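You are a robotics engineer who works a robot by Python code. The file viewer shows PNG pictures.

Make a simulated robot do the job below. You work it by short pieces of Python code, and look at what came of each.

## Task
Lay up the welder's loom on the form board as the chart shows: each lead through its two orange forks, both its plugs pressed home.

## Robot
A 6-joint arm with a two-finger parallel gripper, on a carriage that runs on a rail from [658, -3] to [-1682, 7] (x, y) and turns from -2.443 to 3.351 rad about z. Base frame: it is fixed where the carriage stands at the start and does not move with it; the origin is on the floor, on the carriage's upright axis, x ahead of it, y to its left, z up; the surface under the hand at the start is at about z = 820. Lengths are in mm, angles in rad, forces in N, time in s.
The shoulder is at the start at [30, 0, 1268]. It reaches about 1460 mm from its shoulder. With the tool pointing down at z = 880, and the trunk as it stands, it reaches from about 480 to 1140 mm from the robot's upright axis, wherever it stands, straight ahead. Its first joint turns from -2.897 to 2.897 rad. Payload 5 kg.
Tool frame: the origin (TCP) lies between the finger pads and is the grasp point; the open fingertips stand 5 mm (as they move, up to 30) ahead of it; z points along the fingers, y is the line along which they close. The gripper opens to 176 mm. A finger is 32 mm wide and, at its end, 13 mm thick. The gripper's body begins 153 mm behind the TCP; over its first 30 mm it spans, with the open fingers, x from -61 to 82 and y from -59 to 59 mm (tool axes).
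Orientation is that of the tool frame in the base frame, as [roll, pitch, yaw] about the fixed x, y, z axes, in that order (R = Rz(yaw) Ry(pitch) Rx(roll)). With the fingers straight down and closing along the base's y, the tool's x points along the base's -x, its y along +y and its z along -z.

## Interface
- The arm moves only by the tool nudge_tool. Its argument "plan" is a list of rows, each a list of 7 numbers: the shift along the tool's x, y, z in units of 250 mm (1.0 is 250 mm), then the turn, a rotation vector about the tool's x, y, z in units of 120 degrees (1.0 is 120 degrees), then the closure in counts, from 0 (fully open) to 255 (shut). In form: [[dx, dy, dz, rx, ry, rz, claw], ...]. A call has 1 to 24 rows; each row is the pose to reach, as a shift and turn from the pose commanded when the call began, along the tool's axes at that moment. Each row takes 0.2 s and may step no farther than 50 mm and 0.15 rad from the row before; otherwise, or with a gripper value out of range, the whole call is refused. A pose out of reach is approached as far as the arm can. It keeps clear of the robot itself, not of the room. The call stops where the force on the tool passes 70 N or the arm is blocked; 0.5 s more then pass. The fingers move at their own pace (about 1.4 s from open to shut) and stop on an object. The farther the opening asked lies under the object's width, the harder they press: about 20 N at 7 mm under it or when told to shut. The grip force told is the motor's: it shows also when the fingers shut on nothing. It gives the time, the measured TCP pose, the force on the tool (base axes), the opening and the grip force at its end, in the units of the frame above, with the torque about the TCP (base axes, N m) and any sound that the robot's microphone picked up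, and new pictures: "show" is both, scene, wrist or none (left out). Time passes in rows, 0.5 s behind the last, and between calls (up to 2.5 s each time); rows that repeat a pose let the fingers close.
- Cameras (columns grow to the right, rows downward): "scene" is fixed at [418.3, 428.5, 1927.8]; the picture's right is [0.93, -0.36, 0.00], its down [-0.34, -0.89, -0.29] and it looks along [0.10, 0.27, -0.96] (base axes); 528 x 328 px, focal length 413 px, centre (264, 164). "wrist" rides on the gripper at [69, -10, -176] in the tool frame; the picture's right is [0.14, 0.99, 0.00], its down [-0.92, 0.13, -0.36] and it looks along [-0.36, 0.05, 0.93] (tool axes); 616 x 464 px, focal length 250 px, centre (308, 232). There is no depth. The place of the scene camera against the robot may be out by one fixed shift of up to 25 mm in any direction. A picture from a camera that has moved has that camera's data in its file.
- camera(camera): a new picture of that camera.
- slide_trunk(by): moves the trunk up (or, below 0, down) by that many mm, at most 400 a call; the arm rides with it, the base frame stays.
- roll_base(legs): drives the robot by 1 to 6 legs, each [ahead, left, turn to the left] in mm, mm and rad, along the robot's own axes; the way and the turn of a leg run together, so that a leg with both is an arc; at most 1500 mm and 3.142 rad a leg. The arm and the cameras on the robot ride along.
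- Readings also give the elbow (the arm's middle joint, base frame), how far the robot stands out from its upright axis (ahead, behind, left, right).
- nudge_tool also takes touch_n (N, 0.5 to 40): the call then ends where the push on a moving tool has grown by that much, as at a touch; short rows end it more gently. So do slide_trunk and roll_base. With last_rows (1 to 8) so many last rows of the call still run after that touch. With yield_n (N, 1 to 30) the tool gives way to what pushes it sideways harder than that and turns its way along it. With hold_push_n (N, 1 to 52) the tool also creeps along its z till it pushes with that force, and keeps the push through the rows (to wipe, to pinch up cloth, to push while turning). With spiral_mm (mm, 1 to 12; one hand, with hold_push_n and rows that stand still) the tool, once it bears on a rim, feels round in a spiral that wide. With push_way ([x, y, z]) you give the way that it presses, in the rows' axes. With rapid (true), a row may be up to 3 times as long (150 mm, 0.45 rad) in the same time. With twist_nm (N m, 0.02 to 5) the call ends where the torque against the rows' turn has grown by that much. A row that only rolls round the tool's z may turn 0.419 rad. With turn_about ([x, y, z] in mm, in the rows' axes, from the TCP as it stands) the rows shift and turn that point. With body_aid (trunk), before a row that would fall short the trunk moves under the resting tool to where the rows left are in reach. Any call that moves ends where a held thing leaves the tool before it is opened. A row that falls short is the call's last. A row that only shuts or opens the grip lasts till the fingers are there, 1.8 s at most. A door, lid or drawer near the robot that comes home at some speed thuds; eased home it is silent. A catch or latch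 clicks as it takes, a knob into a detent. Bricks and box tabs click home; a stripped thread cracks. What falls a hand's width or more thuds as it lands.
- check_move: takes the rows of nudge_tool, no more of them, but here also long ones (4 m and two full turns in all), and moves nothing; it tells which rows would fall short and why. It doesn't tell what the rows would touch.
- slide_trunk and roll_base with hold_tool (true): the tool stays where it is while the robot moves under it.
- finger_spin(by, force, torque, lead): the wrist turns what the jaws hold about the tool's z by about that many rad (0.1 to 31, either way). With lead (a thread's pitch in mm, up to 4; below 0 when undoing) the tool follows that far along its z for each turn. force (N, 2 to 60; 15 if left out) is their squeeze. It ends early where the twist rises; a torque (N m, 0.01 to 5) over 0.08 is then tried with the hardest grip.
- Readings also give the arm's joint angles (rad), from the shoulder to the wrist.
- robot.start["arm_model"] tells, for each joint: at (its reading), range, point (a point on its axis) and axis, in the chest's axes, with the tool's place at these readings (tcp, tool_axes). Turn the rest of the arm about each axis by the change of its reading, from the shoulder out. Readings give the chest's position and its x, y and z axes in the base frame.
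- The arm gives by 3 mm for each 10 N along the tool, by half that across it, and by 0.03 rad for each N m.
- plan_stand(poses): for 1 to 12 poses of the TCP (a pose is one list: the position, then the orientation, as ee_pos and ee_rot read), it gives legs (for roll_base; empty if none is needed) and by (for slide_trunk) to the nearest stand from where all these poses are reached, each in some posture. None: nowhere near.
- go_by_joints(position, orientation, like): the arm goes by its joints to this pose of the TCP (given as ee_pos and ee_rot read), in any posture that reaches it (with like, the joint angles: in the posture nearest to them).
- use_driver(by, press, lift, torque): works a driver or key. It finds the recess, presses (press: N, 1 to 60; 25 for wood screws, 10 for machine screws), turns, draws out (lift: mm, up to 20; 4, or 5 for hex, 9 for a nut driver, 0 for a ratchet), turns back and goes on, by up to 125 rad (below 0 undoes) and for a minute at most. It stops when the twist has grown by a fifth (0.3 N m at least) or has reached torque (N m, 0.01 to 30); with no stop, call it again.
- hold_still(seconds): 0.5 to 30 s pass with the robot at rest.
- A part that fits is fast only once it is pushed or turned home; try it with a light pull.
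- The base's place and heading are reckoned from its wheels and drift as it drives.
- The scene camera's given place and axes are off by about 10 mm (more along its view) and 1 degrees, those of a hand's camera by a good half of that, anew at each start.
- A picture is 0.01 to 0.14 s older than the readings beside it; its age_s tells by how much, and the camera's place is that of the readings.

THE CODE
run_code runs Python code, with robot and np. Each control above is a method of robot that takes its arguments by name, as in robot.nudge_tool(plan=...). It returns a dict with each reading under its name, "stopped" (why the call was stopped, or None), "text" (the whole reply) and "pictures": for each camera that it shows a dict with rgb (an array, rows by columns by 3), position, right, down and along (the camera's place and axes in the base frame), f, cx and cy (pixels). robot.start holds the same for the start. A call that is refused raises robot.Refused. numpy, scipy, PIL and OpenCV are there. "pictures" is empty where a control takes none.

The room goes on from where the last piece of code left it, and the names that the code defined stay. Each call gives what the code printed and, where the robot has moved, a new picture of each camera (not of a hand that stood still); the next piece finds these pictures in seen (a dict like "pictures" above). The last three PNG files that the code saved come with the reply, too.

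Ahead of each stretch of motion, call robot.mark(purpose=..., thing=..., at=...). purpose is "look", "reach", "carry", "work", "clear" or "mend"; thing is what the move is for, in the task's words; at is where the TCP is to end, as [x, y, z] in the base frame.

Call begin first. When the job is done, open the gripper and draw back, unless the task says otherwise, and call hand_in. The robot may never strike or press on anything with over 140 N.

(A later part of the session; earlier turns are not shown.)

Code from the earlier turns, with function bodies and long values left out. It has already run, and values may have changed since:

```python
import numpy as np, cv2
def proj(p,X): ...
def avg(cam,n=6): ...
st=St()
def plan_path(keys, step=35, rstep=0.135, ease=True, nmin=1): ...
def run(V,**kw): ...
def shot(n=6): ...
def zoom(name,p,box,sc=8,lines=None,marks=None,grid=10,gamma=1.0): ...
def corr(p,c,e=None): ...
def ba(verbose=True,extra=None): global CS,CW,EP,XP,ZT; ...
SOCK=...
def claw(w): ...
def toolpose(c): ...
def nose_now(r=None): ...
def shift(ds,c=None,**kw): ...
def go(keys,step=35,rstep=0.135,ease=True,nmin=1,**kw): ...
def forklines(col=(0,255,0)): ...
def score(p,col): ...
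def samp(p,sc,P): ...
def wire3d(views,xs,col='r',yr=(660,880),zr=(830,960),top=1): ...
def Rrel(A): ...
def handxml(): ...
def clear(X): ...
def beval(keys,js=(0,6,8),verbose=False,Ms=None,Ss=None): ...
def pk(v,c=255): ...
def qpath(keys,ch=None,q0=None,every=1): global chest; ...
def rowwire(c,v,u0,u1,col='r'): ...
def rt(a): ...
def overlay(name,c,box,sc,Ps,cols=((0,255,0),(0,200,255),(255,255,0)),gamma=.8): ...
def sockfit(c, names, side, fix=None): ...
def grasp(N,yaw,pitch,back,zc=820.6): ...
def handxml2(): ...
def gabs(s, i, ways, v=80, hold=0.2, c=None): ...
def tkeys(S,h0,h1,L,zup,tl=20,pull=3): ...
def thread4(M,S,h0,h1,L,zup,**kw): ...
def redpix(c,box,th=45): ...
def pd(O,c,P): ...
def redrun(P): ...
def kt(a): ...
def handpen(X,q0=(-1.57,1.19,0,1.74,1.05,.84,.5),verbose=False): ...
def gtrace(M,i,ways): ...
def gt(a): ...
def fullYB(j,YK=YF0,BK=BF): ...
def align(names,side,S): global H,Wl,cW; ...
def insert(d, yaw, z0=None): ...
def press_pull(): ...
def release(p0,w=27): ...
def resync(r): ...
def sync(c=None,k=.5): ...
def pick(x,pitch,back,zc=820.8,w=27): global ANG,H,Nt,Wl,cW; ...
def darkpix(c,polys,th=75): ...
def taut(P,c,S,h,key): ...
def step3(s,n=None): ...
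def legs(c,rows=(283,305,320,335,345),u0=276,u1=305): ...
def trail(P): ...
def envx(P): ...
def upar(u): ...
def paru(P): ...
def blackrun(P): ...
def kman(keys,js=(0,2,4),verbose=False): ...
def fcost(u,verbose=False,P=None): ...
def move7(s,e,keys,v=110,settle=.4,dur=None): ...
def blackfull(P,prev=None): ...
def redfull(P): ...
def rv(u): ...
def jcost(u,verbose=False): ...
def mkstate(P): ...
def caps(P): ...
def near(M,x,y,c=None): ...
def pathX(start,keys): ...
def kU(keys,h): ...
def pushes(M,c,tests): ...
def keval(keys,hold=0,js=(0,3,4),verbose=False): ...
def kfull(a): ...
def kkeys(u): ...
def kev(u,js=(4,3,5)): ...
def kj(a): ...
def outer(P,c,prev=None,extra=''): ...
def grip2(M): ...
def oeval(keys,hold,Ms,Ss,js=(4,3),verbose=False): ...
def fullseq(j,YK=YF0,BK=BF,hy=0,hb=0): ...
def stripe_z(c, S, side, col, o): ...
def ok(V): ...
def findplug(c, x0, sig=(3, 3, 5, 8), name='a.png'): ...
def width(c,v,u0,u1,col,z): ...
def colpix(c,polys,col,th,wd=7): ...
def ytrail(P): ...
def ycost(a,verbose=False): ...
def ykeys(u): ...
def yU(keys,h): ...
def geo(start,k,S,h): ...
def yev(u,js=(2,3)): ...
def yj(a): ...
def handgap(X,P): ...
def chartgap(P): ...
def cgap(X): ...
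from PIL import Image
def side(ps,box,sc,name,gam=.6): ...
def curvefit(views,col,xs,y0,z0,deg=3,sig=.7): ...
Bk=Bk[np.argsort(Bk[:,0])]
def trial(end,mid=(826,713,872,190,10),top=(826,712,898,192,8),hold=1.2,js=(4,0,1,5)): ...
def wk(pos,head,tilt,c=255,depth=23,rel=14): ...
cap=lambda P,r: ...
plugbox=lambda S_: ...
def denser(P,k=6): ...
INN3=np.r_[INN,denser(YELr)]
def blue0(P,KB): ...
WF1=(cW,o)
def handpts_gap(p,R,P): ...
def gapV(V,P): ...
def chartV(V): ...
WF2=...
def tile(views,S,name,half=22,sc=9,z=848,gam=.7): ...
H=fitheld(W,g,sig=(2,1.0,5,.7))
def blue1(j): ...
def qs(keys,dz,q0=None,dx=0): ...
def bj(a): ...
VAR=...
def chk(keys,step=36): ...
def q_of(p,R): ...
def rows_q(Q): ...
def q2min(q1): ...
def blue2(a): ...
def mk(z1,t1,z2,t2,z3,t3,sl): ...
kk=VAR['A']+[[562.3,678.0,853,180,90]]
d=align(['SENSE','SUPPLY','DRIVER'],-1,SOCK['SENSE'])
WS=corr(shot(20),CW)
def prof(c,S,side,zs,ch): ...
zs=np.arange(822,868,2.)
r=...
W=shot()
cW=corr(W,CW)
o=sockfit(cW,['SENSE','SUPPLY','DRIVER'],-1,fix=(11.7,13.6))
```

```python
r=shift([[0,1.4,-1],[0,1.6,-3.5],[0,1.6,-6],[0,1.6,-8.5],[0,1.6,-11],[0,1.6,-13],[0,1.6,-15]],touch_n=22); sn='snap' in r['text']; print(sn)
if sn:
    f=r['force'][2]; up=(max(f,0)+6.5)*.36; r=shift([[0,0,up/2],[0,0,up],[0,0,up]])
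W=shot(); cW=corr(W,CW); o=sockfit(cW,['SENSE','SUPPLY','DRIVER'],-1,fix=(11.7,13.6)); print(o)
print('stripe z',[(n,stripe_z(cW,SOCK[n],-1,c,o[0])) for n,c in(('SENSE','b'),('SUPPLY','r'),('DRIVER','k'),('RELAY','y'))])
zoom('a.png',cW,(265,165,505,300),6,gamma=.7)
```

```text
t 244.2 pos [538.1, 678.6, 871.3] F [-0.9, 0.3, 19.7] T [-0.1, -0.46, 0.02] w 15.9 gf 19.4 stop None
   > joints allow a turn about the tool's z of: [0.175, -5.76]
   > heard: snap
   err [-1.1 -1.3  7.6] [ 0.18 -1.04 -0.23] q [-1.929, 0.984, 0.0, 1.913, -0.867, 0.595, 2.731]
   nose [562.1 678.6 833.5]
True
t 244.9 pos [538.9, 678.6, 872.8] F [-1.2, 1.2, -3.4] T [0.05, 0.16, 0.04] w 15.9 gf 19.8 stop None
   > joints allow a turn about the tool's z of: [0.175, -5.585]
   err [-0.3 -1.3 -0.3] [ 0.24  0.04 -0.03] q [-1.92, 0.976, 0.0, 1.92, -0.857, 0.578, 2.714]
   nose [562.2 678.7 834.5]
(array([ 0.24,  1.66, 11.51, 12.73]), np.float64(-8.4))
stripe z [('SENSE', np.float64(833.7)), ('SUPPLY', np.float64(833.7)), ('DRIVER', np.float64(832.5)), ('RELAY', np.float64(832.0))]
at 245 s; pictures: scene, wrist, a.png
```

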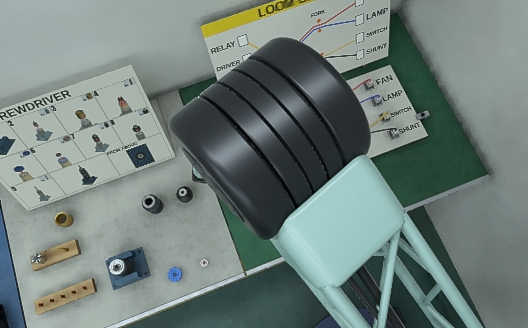

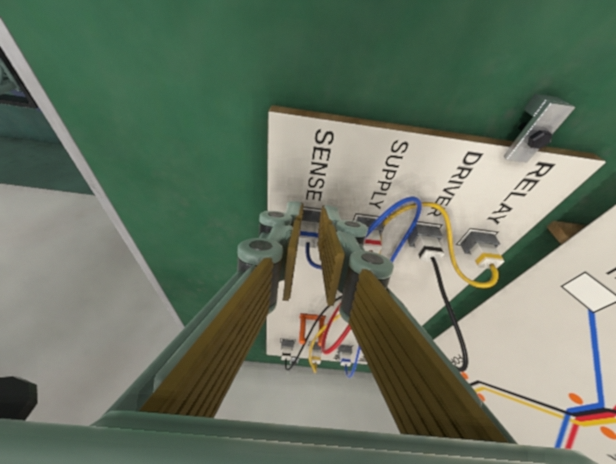

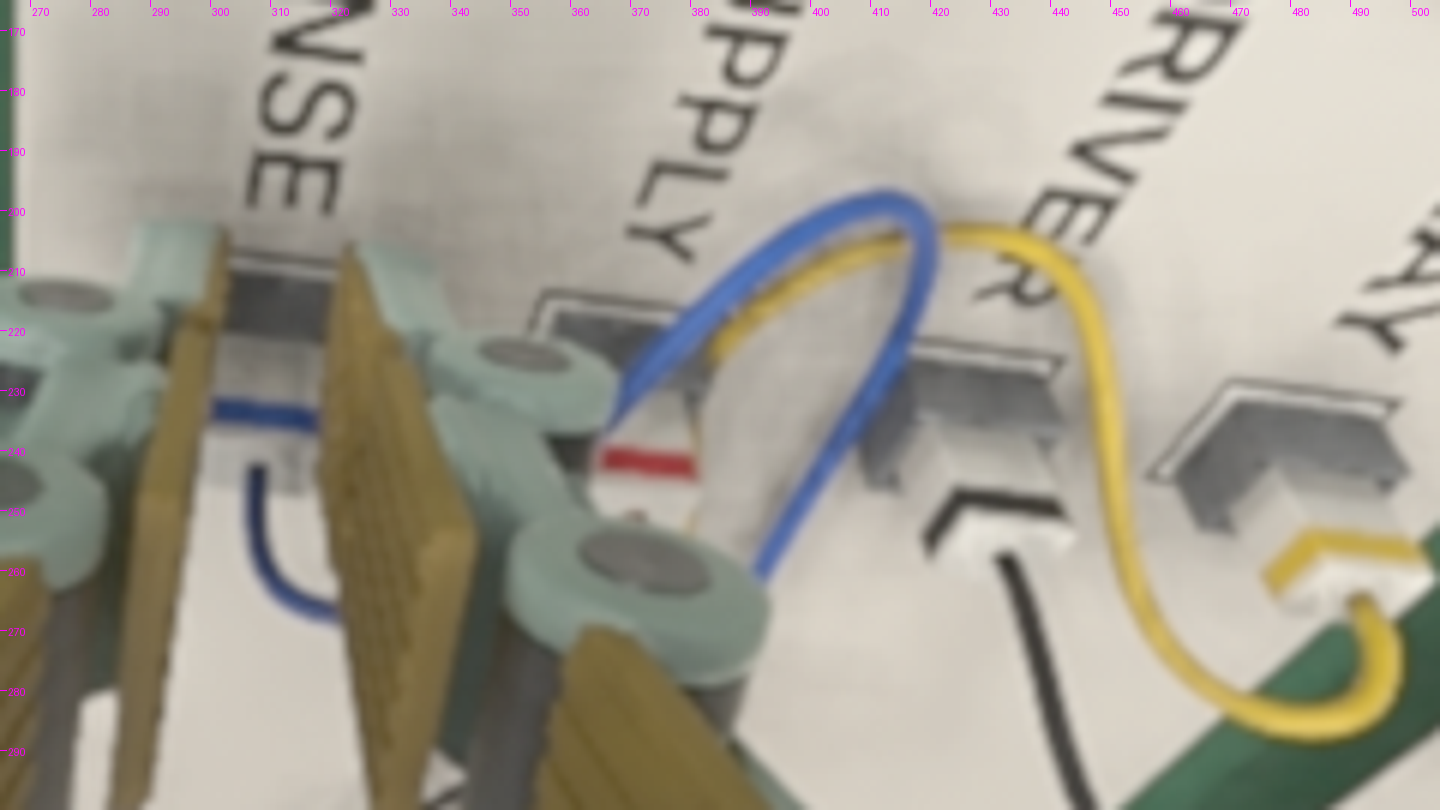

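```python
p0=st.p+[0,-.6,-1.2]; zt=st.R[:,2]
keys=[(p0-35*zt,180,-26,claw(24)),(p0-72*zt+[0,0,8],180,-24,claw(25)),([555,735,990],180,-14,claw(28)),([690,770,995],181,0,claw(30)),([808,778,968],183,8,claw(30))]
sp=st.p.copy(); st.p=p0; V=plan_path(keys,step=38); A=qs(keys,0); st.p=sp
print(A); print((A[:,7]-q2min(A[:,6])).round(2)); print(len(V),ok(V),gapV(V[1:],INN3),chartV(V))
if ok(V) and gapV(V[1:],INN3)>8:
    robot.mark(purpose='clear',thing="blue lead's left plug",at=list(np.round(p0-72*zt+[0,0,8],1)))
    r=release(p0,24); r=run(V[:3]); WL2=corr(shot(8),CW)
    robot.mark(purpose='reach',thing='blue lead, by its wire near LAMP',at=[828,779,912])
    r=run(V[3:])
    W=shot(); cW=corr(W,CW); S_=avg('scene',12); cS=corr(S_,CS); VB=(cW,cS)
    zoom('a.png',cW,(150,0,480,330),4,lines=forklines(),gamma=.8)
    zoom('b.png',cS,(240,60,420,200),7,gamma=.9)
    zoom('c.png',WL2,(270,130,470,360),5,gamma=.8)
```

```text
[[532.   679.   887.   180.   -26.     0.    -1.93   0.96   1.91  -0.82   0.6    2.68   0.  ]
 [517.   679.   917.   180.   -26.     0.    -1.95   0.92   1.91  -0.76   0.63   2.63   0.  ]
 [508.   680.   948.   180.   -24.     0.    -1.94   0.87   1.92  -0.69   0.63   2.55   0.  ]
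 [521.   699.   971.   180.   -20.     0.    -1.89   0.83   1.9   -0.61   0.61   2.42   0.  ]
 [540.   722.   985.   180.   -17.     0.    -1.84   0.81   1.88  -0.52   0.59   2.28   0.  ]
 [566.   741.   991.   180.   -12.     0.    -1.77   0.8    1.86  -0.41   0.56   2.11   0.  ]
 [598.   752.   993.   180.    -9.     0.    -1.69   0.8    1.85  -0.3    0.53   1.94   0.  ]
 [630.   760.   994.   180.    -5.     0.    -1.63   0.79   1.84  -0.19   0.52   1.77   0.  ]
 [663.   766.   995.   181.    -2.     0.    -1.56   0.8    1.82  -0.08   0.52   1.61   0.  ]
 [696.   771.   995.   181.     0.     0.    -1.5    0.8    1.81   0.02   0.53   1.46   0.  ]
 [728.   774.   991.   181.     3.     0.    -1.44   0.82   1.78   0.1    0.55   1.32   0.  ]
 [761.   776.   984.   182.     5.     0.    -1.38   0.84   1.76   0.16   0.57   1.2    0.  ]
 [792.   778.   973.   183.     7.     0.    -1.33   0.86   1.73   0.21   0.6    1.1    0.  ]
 [808.   778.   968.   183.     8.     0.    -1.31   0.87   1.71   0.23   0.61   1.05   0.  ]]
[0.18 0.15 0.1  0.04 0.03 0.02 0.02 0.03 0.07 0.11 0.16 0.21 0.23 0.24]
13 True 33.22284958628633 128.46384153062698
t 245.7 pos [539.4, 678.7, 873.2] F [0.2, 0.5, -0.7] T [-0.02, 0.03, 0.02] w 24.0 gf 0.0 stop None
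   > joints allow a turn about the tool's z of: [0.175, -5.76]
   err [ 0.2 -0.6  1.3] [ 0.18 -0.01 -0.12] q [-1.92, 0.977, 0.0, 1.918, -0.855, 0.581, 2.712]
t 247.0 pos [507.1, 681.4, 955.2] F [0.4, -0.5, 0.4] T [0.08, 0.01, 0.02] w 24.0 gf 0.1 stop None
   > joints allow a turn about the tool's z of: [0.349, -5.411]
   err [-2.5 -1.   0.9] [ 0.45 -0.06 -0.24] q [-1.939, 0.852, 0.0, 1.923, -0.679, 0.625, 2.541]
t 249.3 pos [808.6, 774.7, 968.5] F [-0.3, -0.6, -0.8] T [0.05, 0.14, 0.03] w 30.1 gf 0.1 stop None
   > joints allow a turn about the tool's z of: [1.92, -4.014]
   err [ 0.6 -3.3  0.5] [ 0.25  0.21 -0.25] q [-1.304, 0.869, 0.0, 1.721, 0.239, 0.609, 1.044]
at 249 s; pictures: scene, wrist, a.png, b.png, c.png
```

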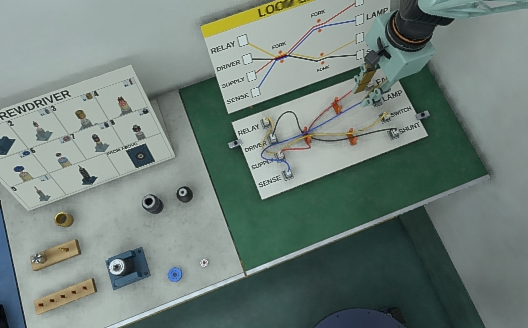

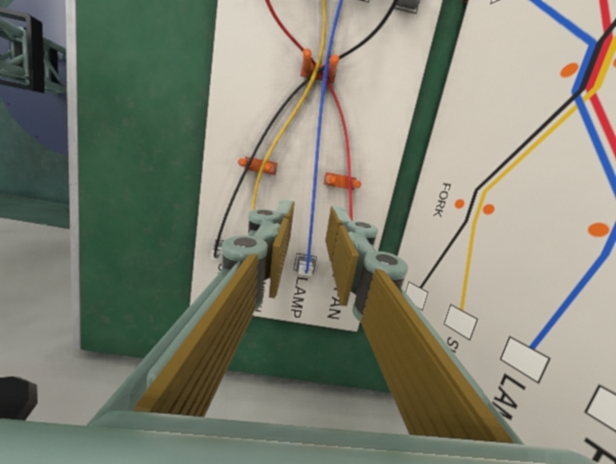

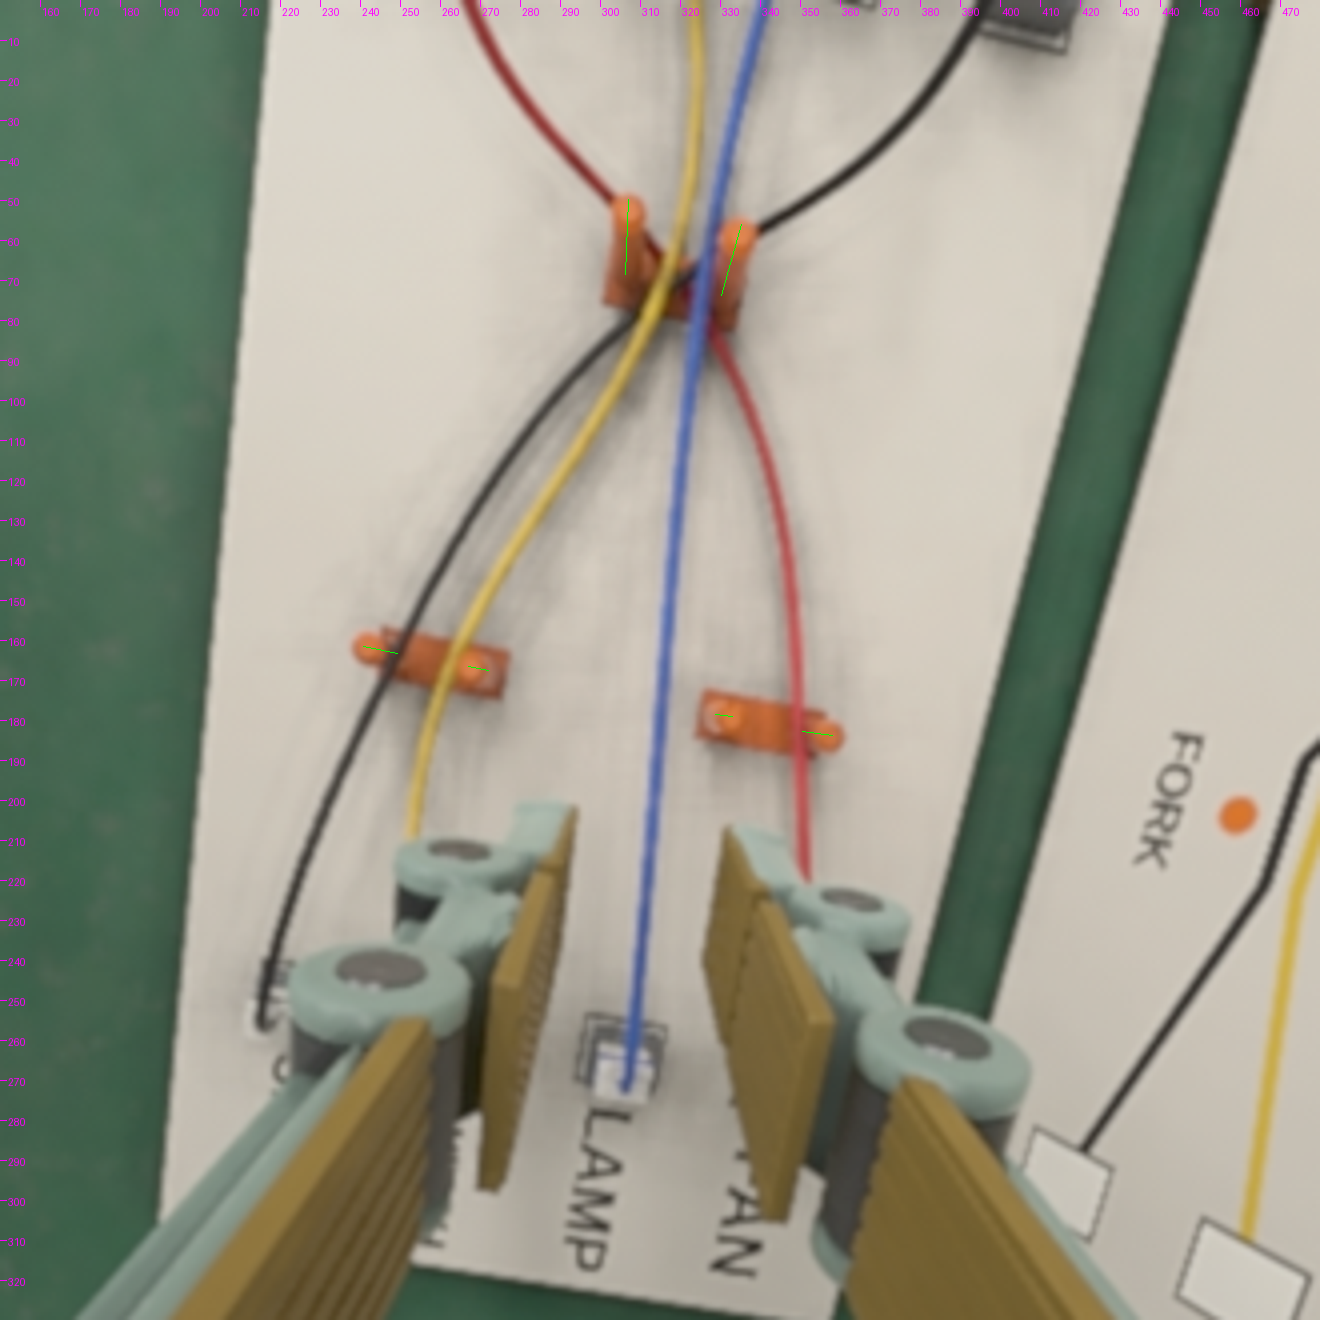

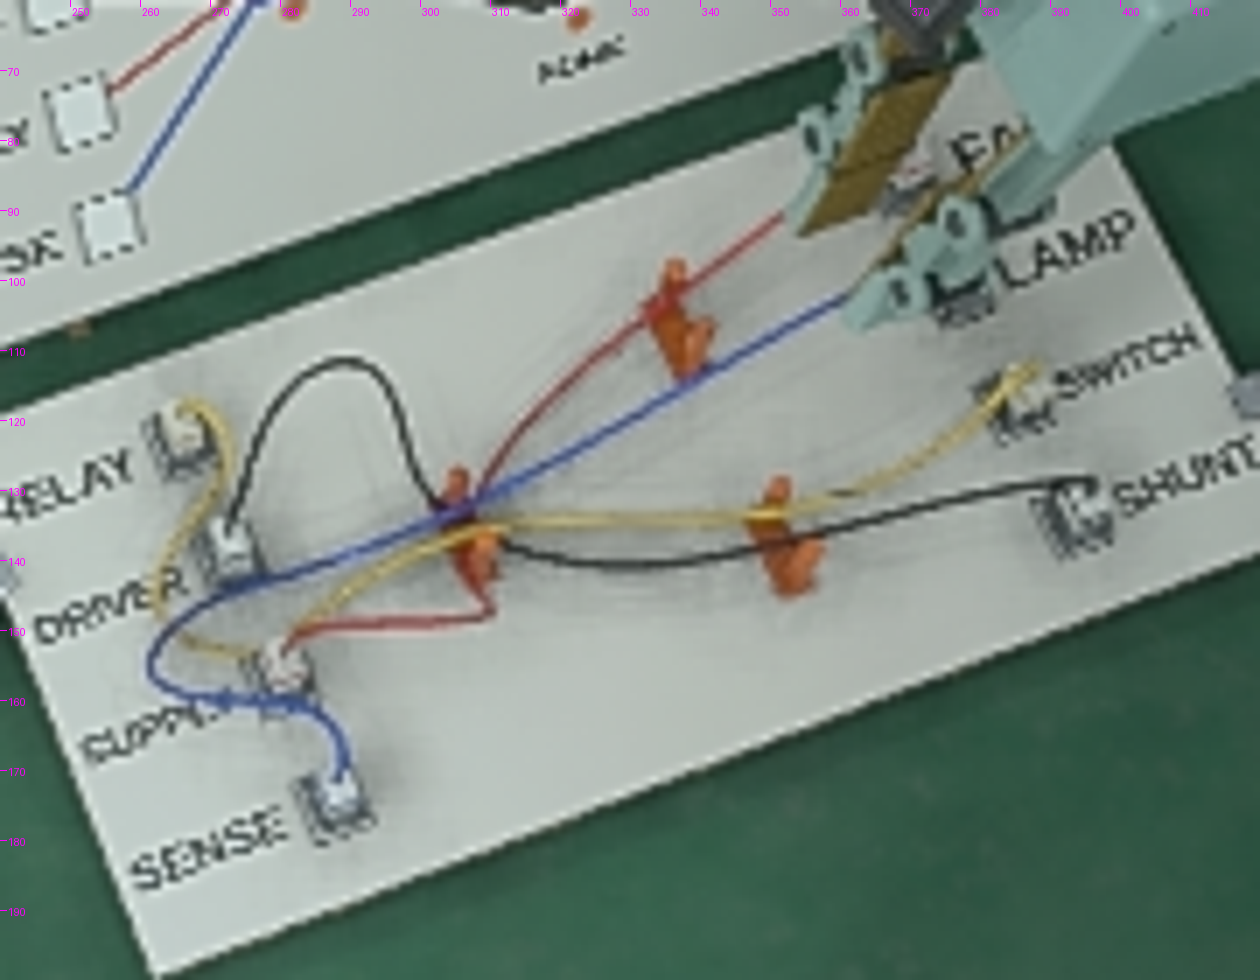

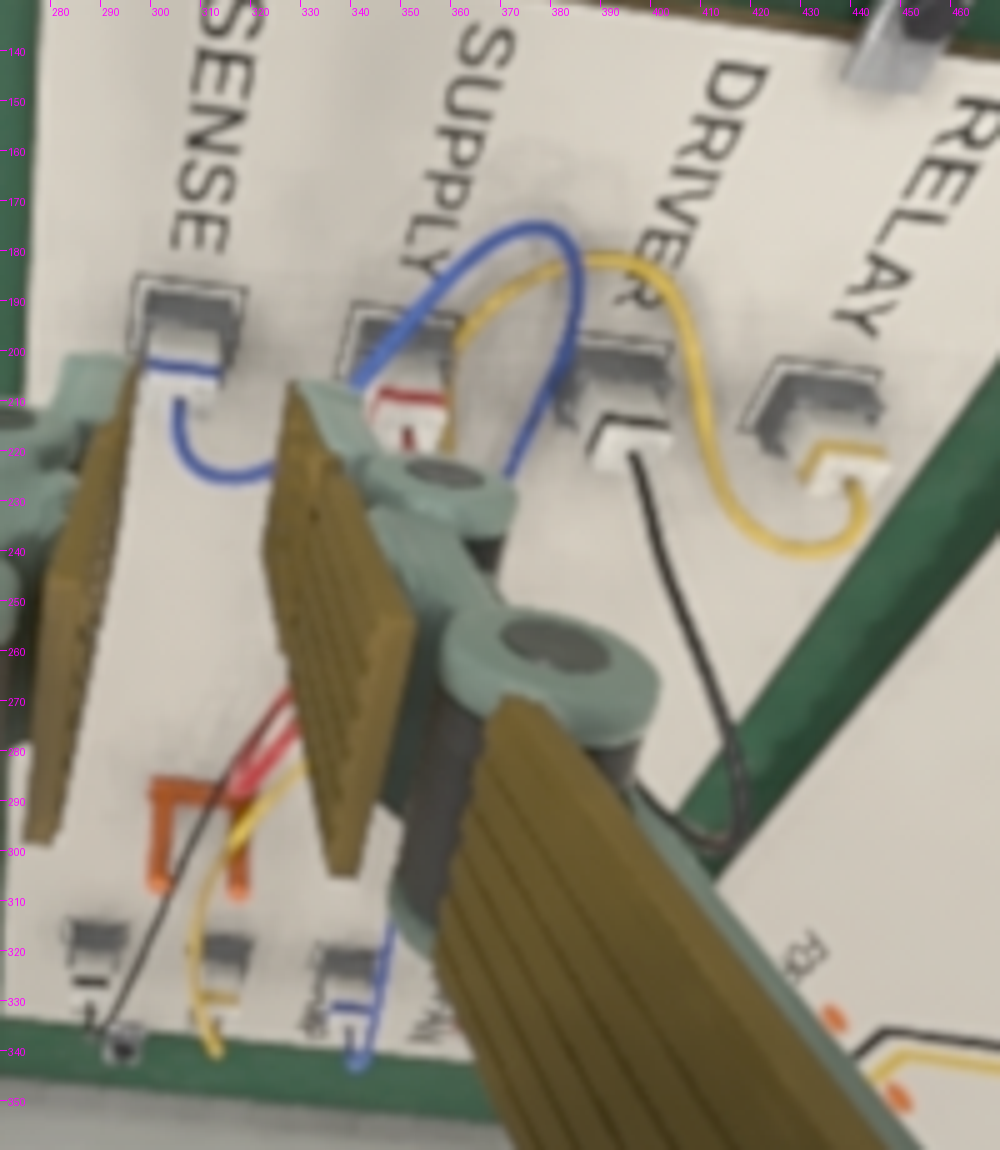

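```python
xs=np.arange(690,800,2.)
Py=curvefit(VB,'y',xs,np.interp(xs,[690,730,766,800],[744,727,716,714]),np.interp(xs,[690,766,800],[845,852,865]),deg=2); print('yellow',Py[::6].round(1).T)
Pk=curvefit(VB,'k',xs,np.interp(xs,Bk[:,0],Bk[:,1]),np.interp(xs,Bk[:,0],Bk[:,2]),deg=2); print('black',Pk[::6].round(1).T)
print(wire3d(VB,np.arange(580,812,16),'b',yr=(750,795),zr=(830,920)).T)
xs=np.arange(668,804,2.); Pb=curvefit(VB,'b',xs,np.interp(xs,[668,804],[765,778]),np.interp(xs,[668,804],[857,885]),deg=2); print('blue',Pb[::8].round(1).T,Pb[-1])
def zat(c,col,x,y,zs=np.arange(830,885,.25),dy=0):
    sc=cv2.GaussianBlur(score(c,col),(0,0),.6); P=np.array([[[x+t,y+dy*t,z] for t in(-10,-8,8,10)] for z in zs]); v=samp(c,sc,P.reshape(-1,3)).reshape(len(zs),-1).mean(1); return zs[v.argmax()]
print('yellow at fl from the scene camera now',zat(cS,'y',766.4,716.3,dy=-.18))
ims=[]
for c in (WF1[0],WF2,WS,WL2):
    u,v=np.round(proj(c,[766.4,712,852])).astype(int); zoom('/tmp/t.png',c,(u-22,v-22,u+22,v+22),9,lines=[([766.4,716.3,830],[766.4,716.3,873],(0,255,0))],marks=[([766.4,716.3,z],(0,0,255)) for z in(840,850,860,870)],gamma=.8); ims.append(np.array(Image.open('/tmp/t.png')))
Image.fromarray(np.hstack(ims)).save('a.png')
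```

```text
yellow [[690.  702.  714.  726.  738.  750.  762.  774.  786.  798. ]
 [747.1 740.7 734.9 729.6 725.  720.9 717.5 714.7 712.4 710.8]
 [847.  848.7 850.4 852.1 853.8 855.5 857.1 858.8 860.5 862.2]]
black [[690.  702.  714.  726.  738.  750.  762.  774.  786.  798. ]
 [729.9 724.1 718.7 713.9 709.5 705.6 702.2 699.2 696.8 694.8]
 [839.4 841.6 844.3 847.5 851.2 855.3 859.9 865.1 870.7 876.8]]
[[580.  596.  612.  628.  644.  660.  676.  692.  708.  724.  740.  756.  772.  788.  804. ]
 [769.5 768.  766.5 766.5 765.5 766.5 767.5 768.  769.5 770.5 772.  774.5 775.  776.5 778.5]
 [831.  837.  841.  849.  851.  849.  854.  861.  858.  869.  873.  868.  881.  884.  886. ]
 [ 46.   51.   58.   50.   39.   46.   66.   54.   53.   49.   55.   46.   50.   51.   45. ]]
blue [[668.  684.  700.  716.  732.  748.  764.  780.  796. ]
 [766.6 767.7 768.8 770.1 771.4 772.9 774.4 776.  777.8]
 [852.1 855.7 859.4 863.3 867.4 871.6 876.  880.6 885.4]] [802.         778.42619382 887.2123204 ]
yellow at fl from the scene camera now 857.5
at 249 s; pictures: t.png, a.png
```

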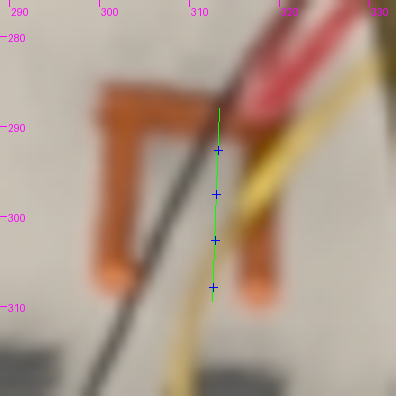

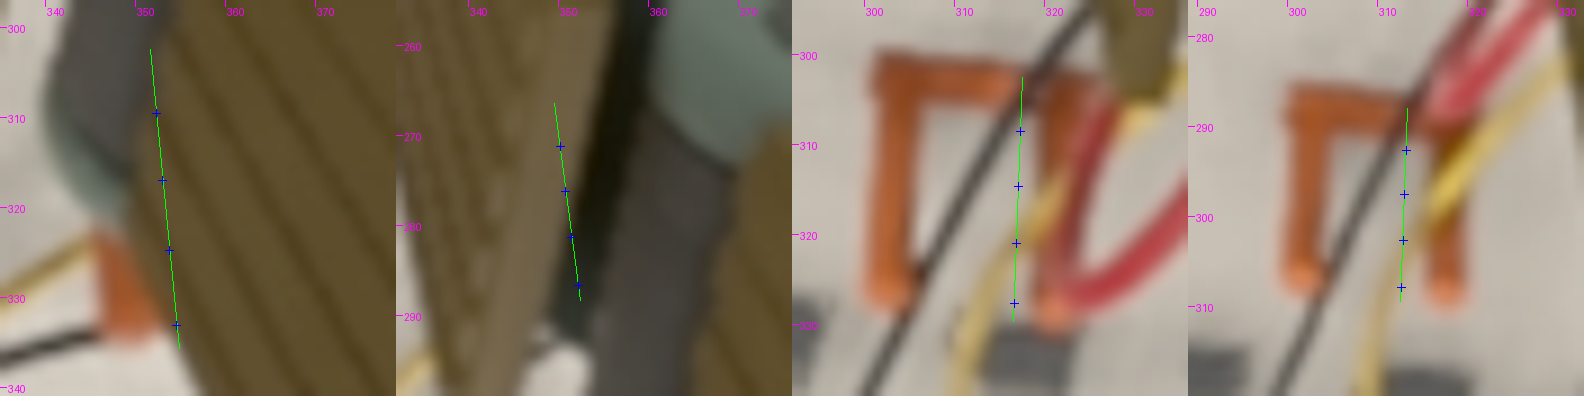

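```python
sc=cv2.GaussianBlur(score(cW,'b'),(0,0),.6)
for x_,z_ in((806,887),(816,889),(826,890),(836,890),(846,888)):
    ys=np.arange(770,795,.1); v=samp(cW,sc,np.c_[np.full(len(ys),x_),ys,np.full(len(ys),z_)]); print(x_,round(ys[v.argmax()],1),end='; ')
sync(cW)
G=np.array([825.5,781.3,889.0])
keys=[wk(G+[-3,0,22],185,8,claw(24)),wk(G,186,9,claw(22))]
V=plan_path(keys,step=22); print(len(V),ok(V)); V=np.r_[V,[np.r_[V[-1][:5],255,0]]*2]
r=run(V)
W=shot(); cW=corr(W,CW); S_=avg('scene',10); cS=corr(S_,CS); WG2=cW
zoom('a.png',cW,(190,100,420,330),5,lines=forklines(),gamma=.8)
zoom('b.png',cS,(320,60,420,150),10,gamma=.9)
p,R=toolpose(cW); print('wire point',p+23*R[:,2])
```

```text
806 778.8; 816 779.5; 826 780.3; 836 781.1; 846 782.7; sync [ 0.7 -3.2  0. ] [ 0.18  0.11 -0.18]
4 True
t 251.3 pos [828.1, 782.6, 913.9] F [1.5, -0.5, 0.5] T [-0.03, 0.02, -0.02] w 3.4 gf 19.0 stop None
   > mean force: [-0.12, 0.25, 0.27]
   > joints allow a turn about the tool's z of: [1.92, -4.014]
   err [0.6 1.1 2. ] [ 0.1  -0.06 -0.02] q [-1.306, 0.942, 0.0, 1.695, 0.159, 0.541, 1.056]
wire point [826.56837642 784.30331006 889.92661995]
at 251 s; pictures: scene, wrist, a.png, b.png
```

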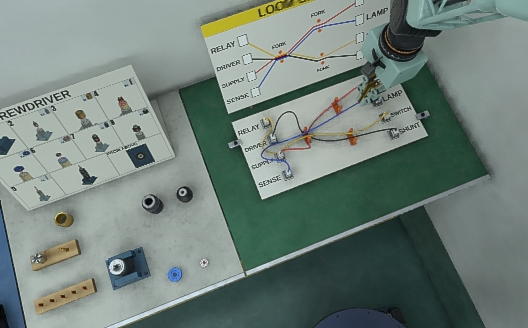

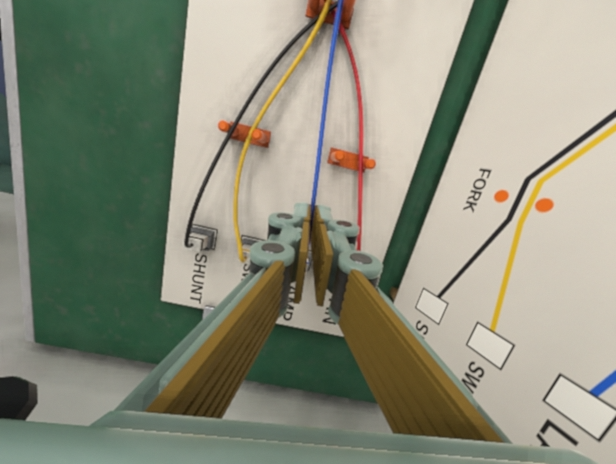

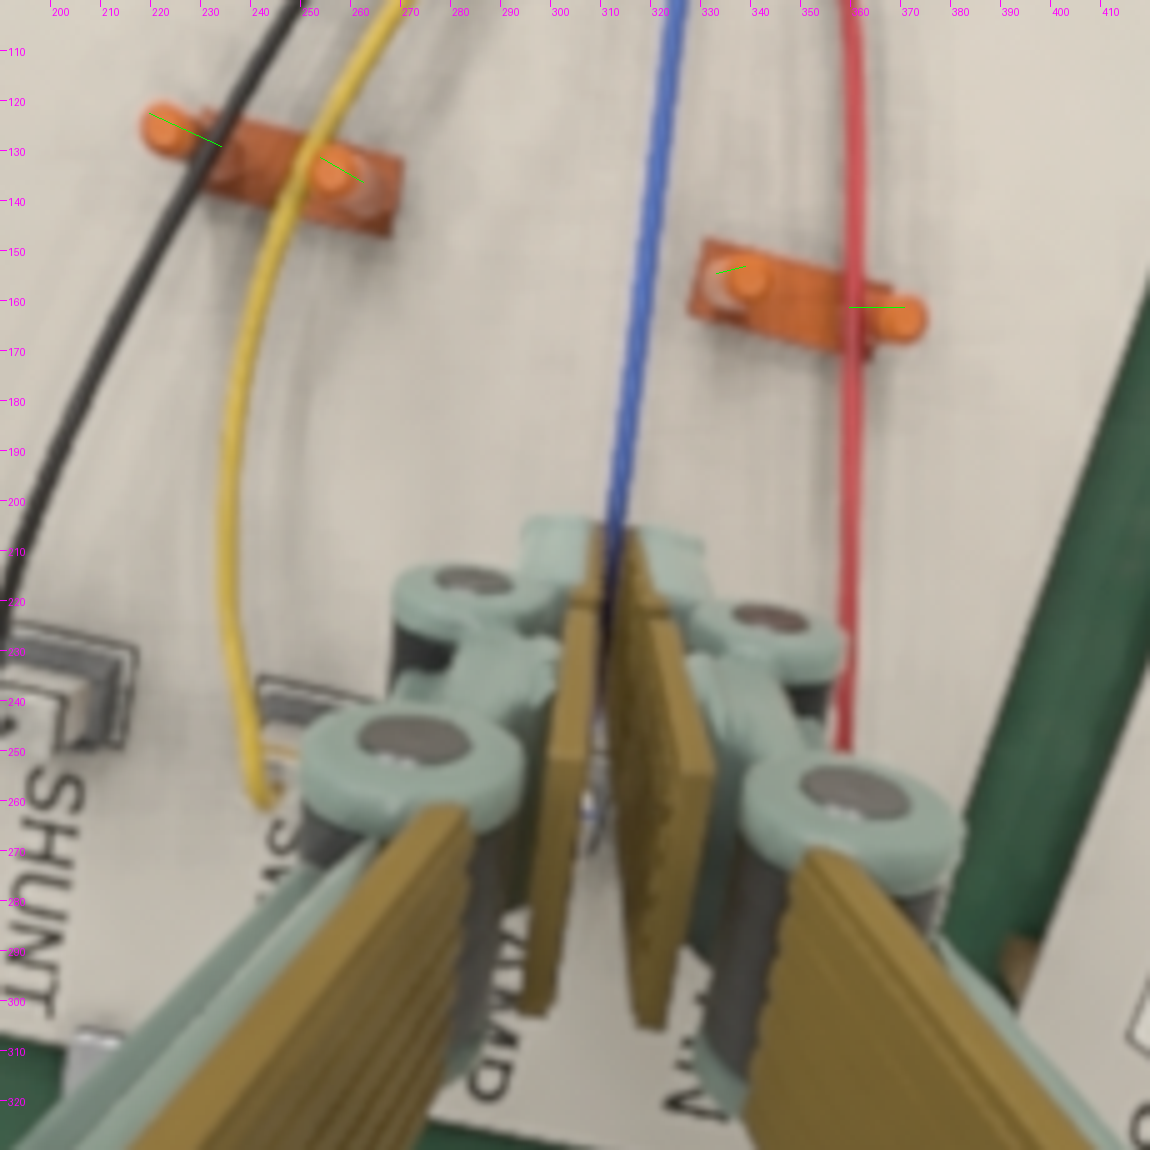

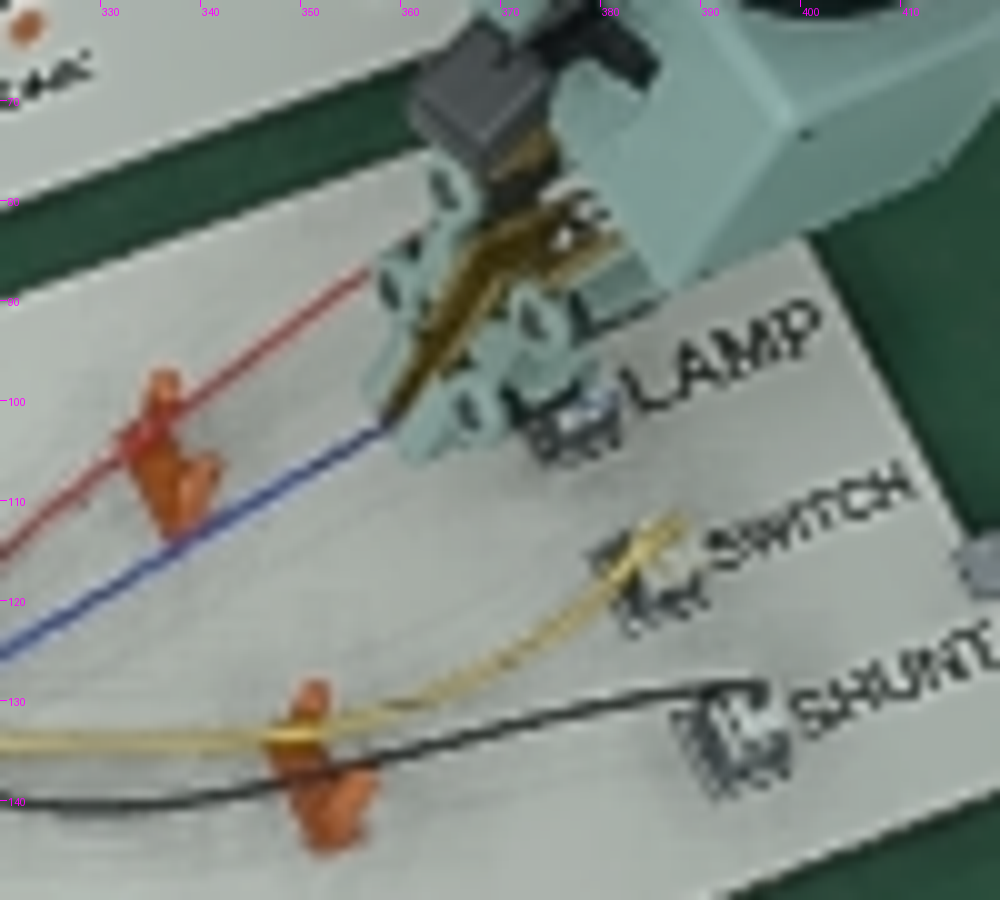

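```python
keys=[wk([826.5,782.5,895.5],183,5),wk([827.5,792,898.5],174,5),wk([828.5,802,897],166,7)]
robot.mark(purpose='carry',thing='blue lead, into its second orange fork',at=list(np.round(wk([831,796,846],168,21)[0],1)))
r=go(keys,step=14,rstep=.09)
W=shot(); cW=corr(W,CW); S_=avg('scene',10); cS=corr(S_,CS); WG3=cW
zoom('a.png',cW,(170,0,400,250),5,lines=forklines(),gamma=.8)
zoom('b.png',cS,(290,70,420,160),9,gamma=.9)
print(wire3d([cW,cS],np.arange(680,800,12),'b',yr=(750,825),zr=(830,920)).T)
```

```text
t 252.9 pos [831.2, 803.0, 921.0] F [1.7, -0.2, -1.3] T [-0.03, -0.02, -0.02] w 3.4 gf 19.2 stop None
   > joints allow a turn about the tool's z of: [1.571, -4.363]
   err [-0.   1.7  1.2] [-0.09 -0.22  0.1 ] q [-1.293, 0.946, 0.0, 1.665, 0.23, 0.548, 1.328]
[[680.  692.  704.  716.  728.  740.  752.  764.  776.  788. ]
 [774.  779.5 783.5 788.5 793.  797.5 803.  805.5 808.5 810. ]
 [858.  849.  859.  858.  866.  867.  866.  871.  875.  881. ]
 [ 62.   60.   62.   60.   57.   60.   31.   54.   50.   50. ]]
at 253 s; pictures: scene, wrist, a.png, b.png
```

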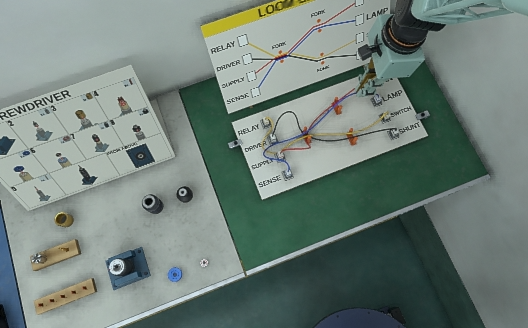

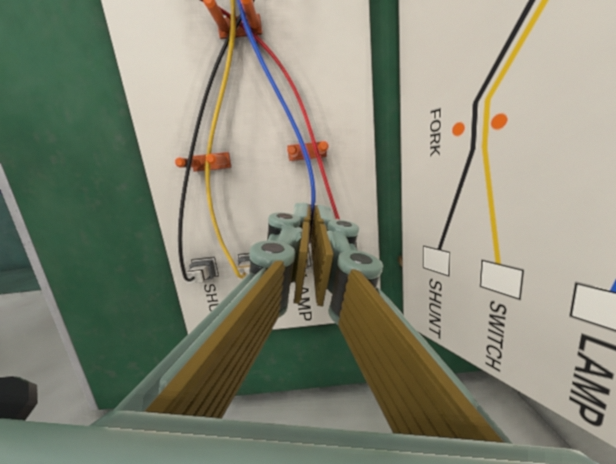

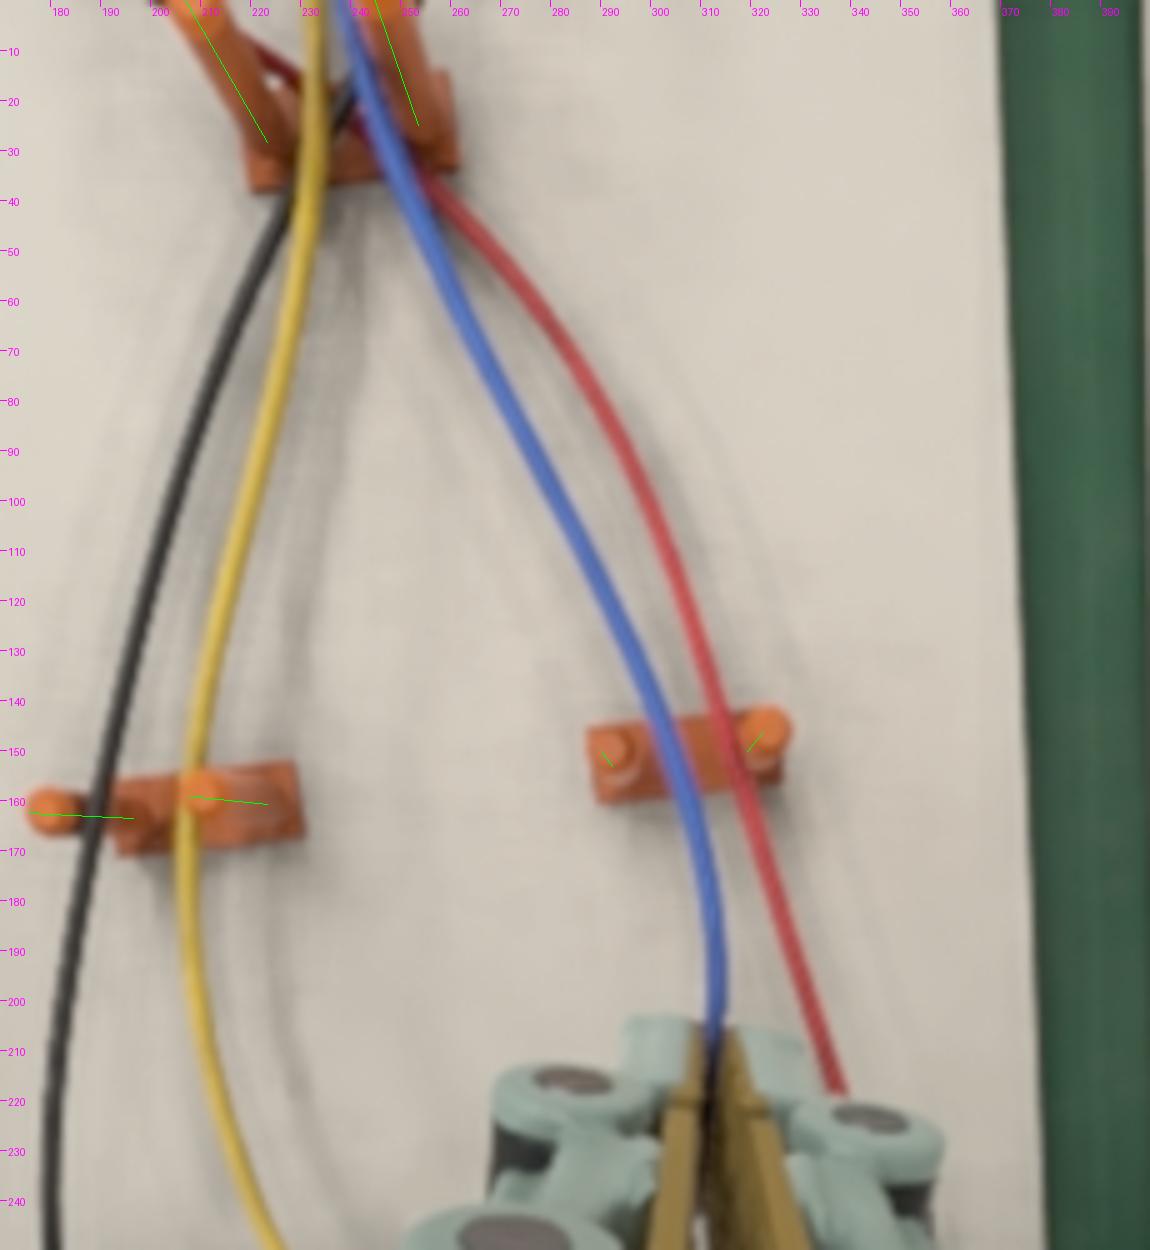

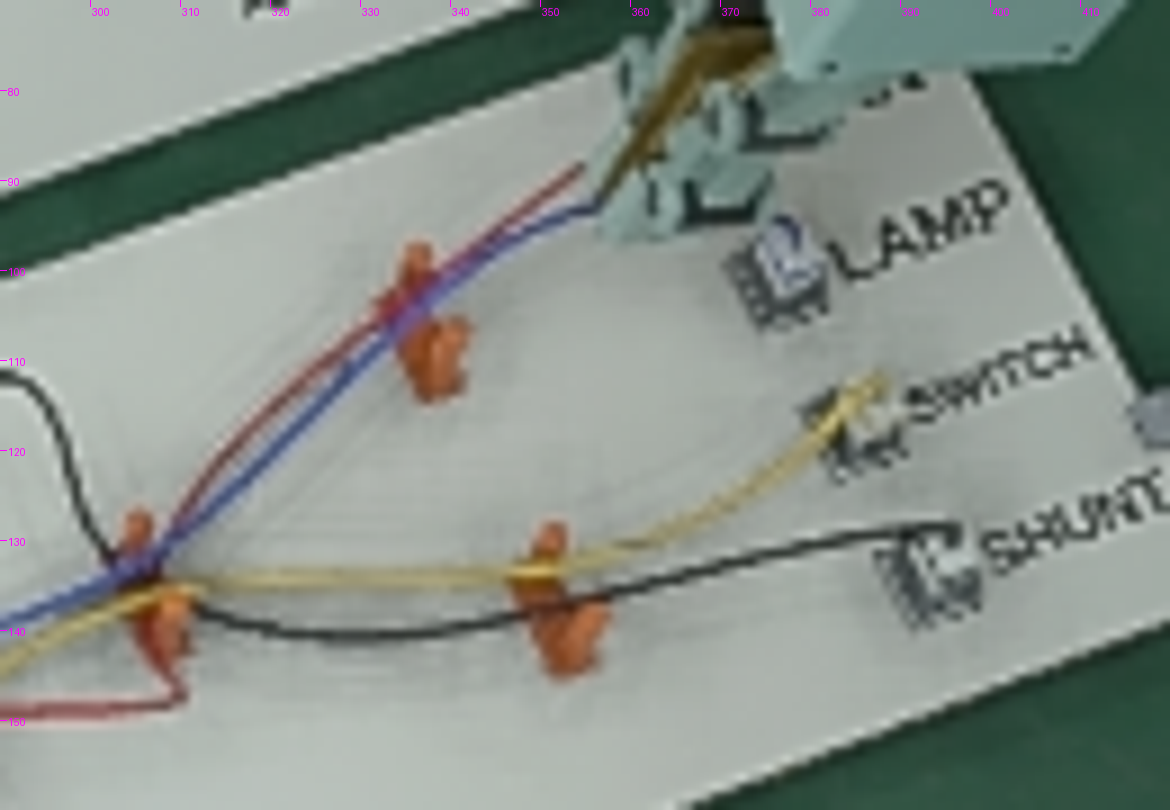

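```python
keys=[wk([829,800.5,884],166.5,10),wk([830,798,865],167,15),wk([831.5,794.5,844.5],168,21)]
r=go(keys,step=13,rstep=.09)
W=shot(); cW=corr(W,CW); S_=avg('scene',10); cS=corr(S_,CS); WG4=cW
zoom('a.png',cW,(130,0,400,330),4,lines=forklines(),gamma=.8)
zoom('b.png',cS,(250,70,420,190),7,gamma=.9)
print(wire3d([cW,cS],np.arange(680,800,12),'b',yr=(750,825),zr=(828,920)).T)
```

```text
t 254.4 pos [829.7, 798.4, 867.6] F [-0.3, 0.5, 0.7] T [0.03, -0.05, 0.01] w 3.4 gf 19.8 stop None
   > joints allow a turn about the tool's z of: [1.047, -4.712]
   err [0.9 3.3 0.3] [ 0.19 -0.09  0.07] q [-1.391, 1.005, 0.0, 1.676, -0.272, 0.473, 1.834]
[[680.  692.  704.  716.  728.  740.  752.  764.  776.  788. ]
 [750.  774.  779.5 784.  789.  793.5 797.5 750.  750.  802.5]
 [828.  847.  853.  842.  843.  840.  836.  828.  828.  838. ]
 [  0.   53.   51.   58.   55.   49.   40.    0.    0.   30. ]]
at 254 s; pictures: scene, wrist, a.png, b.png
```

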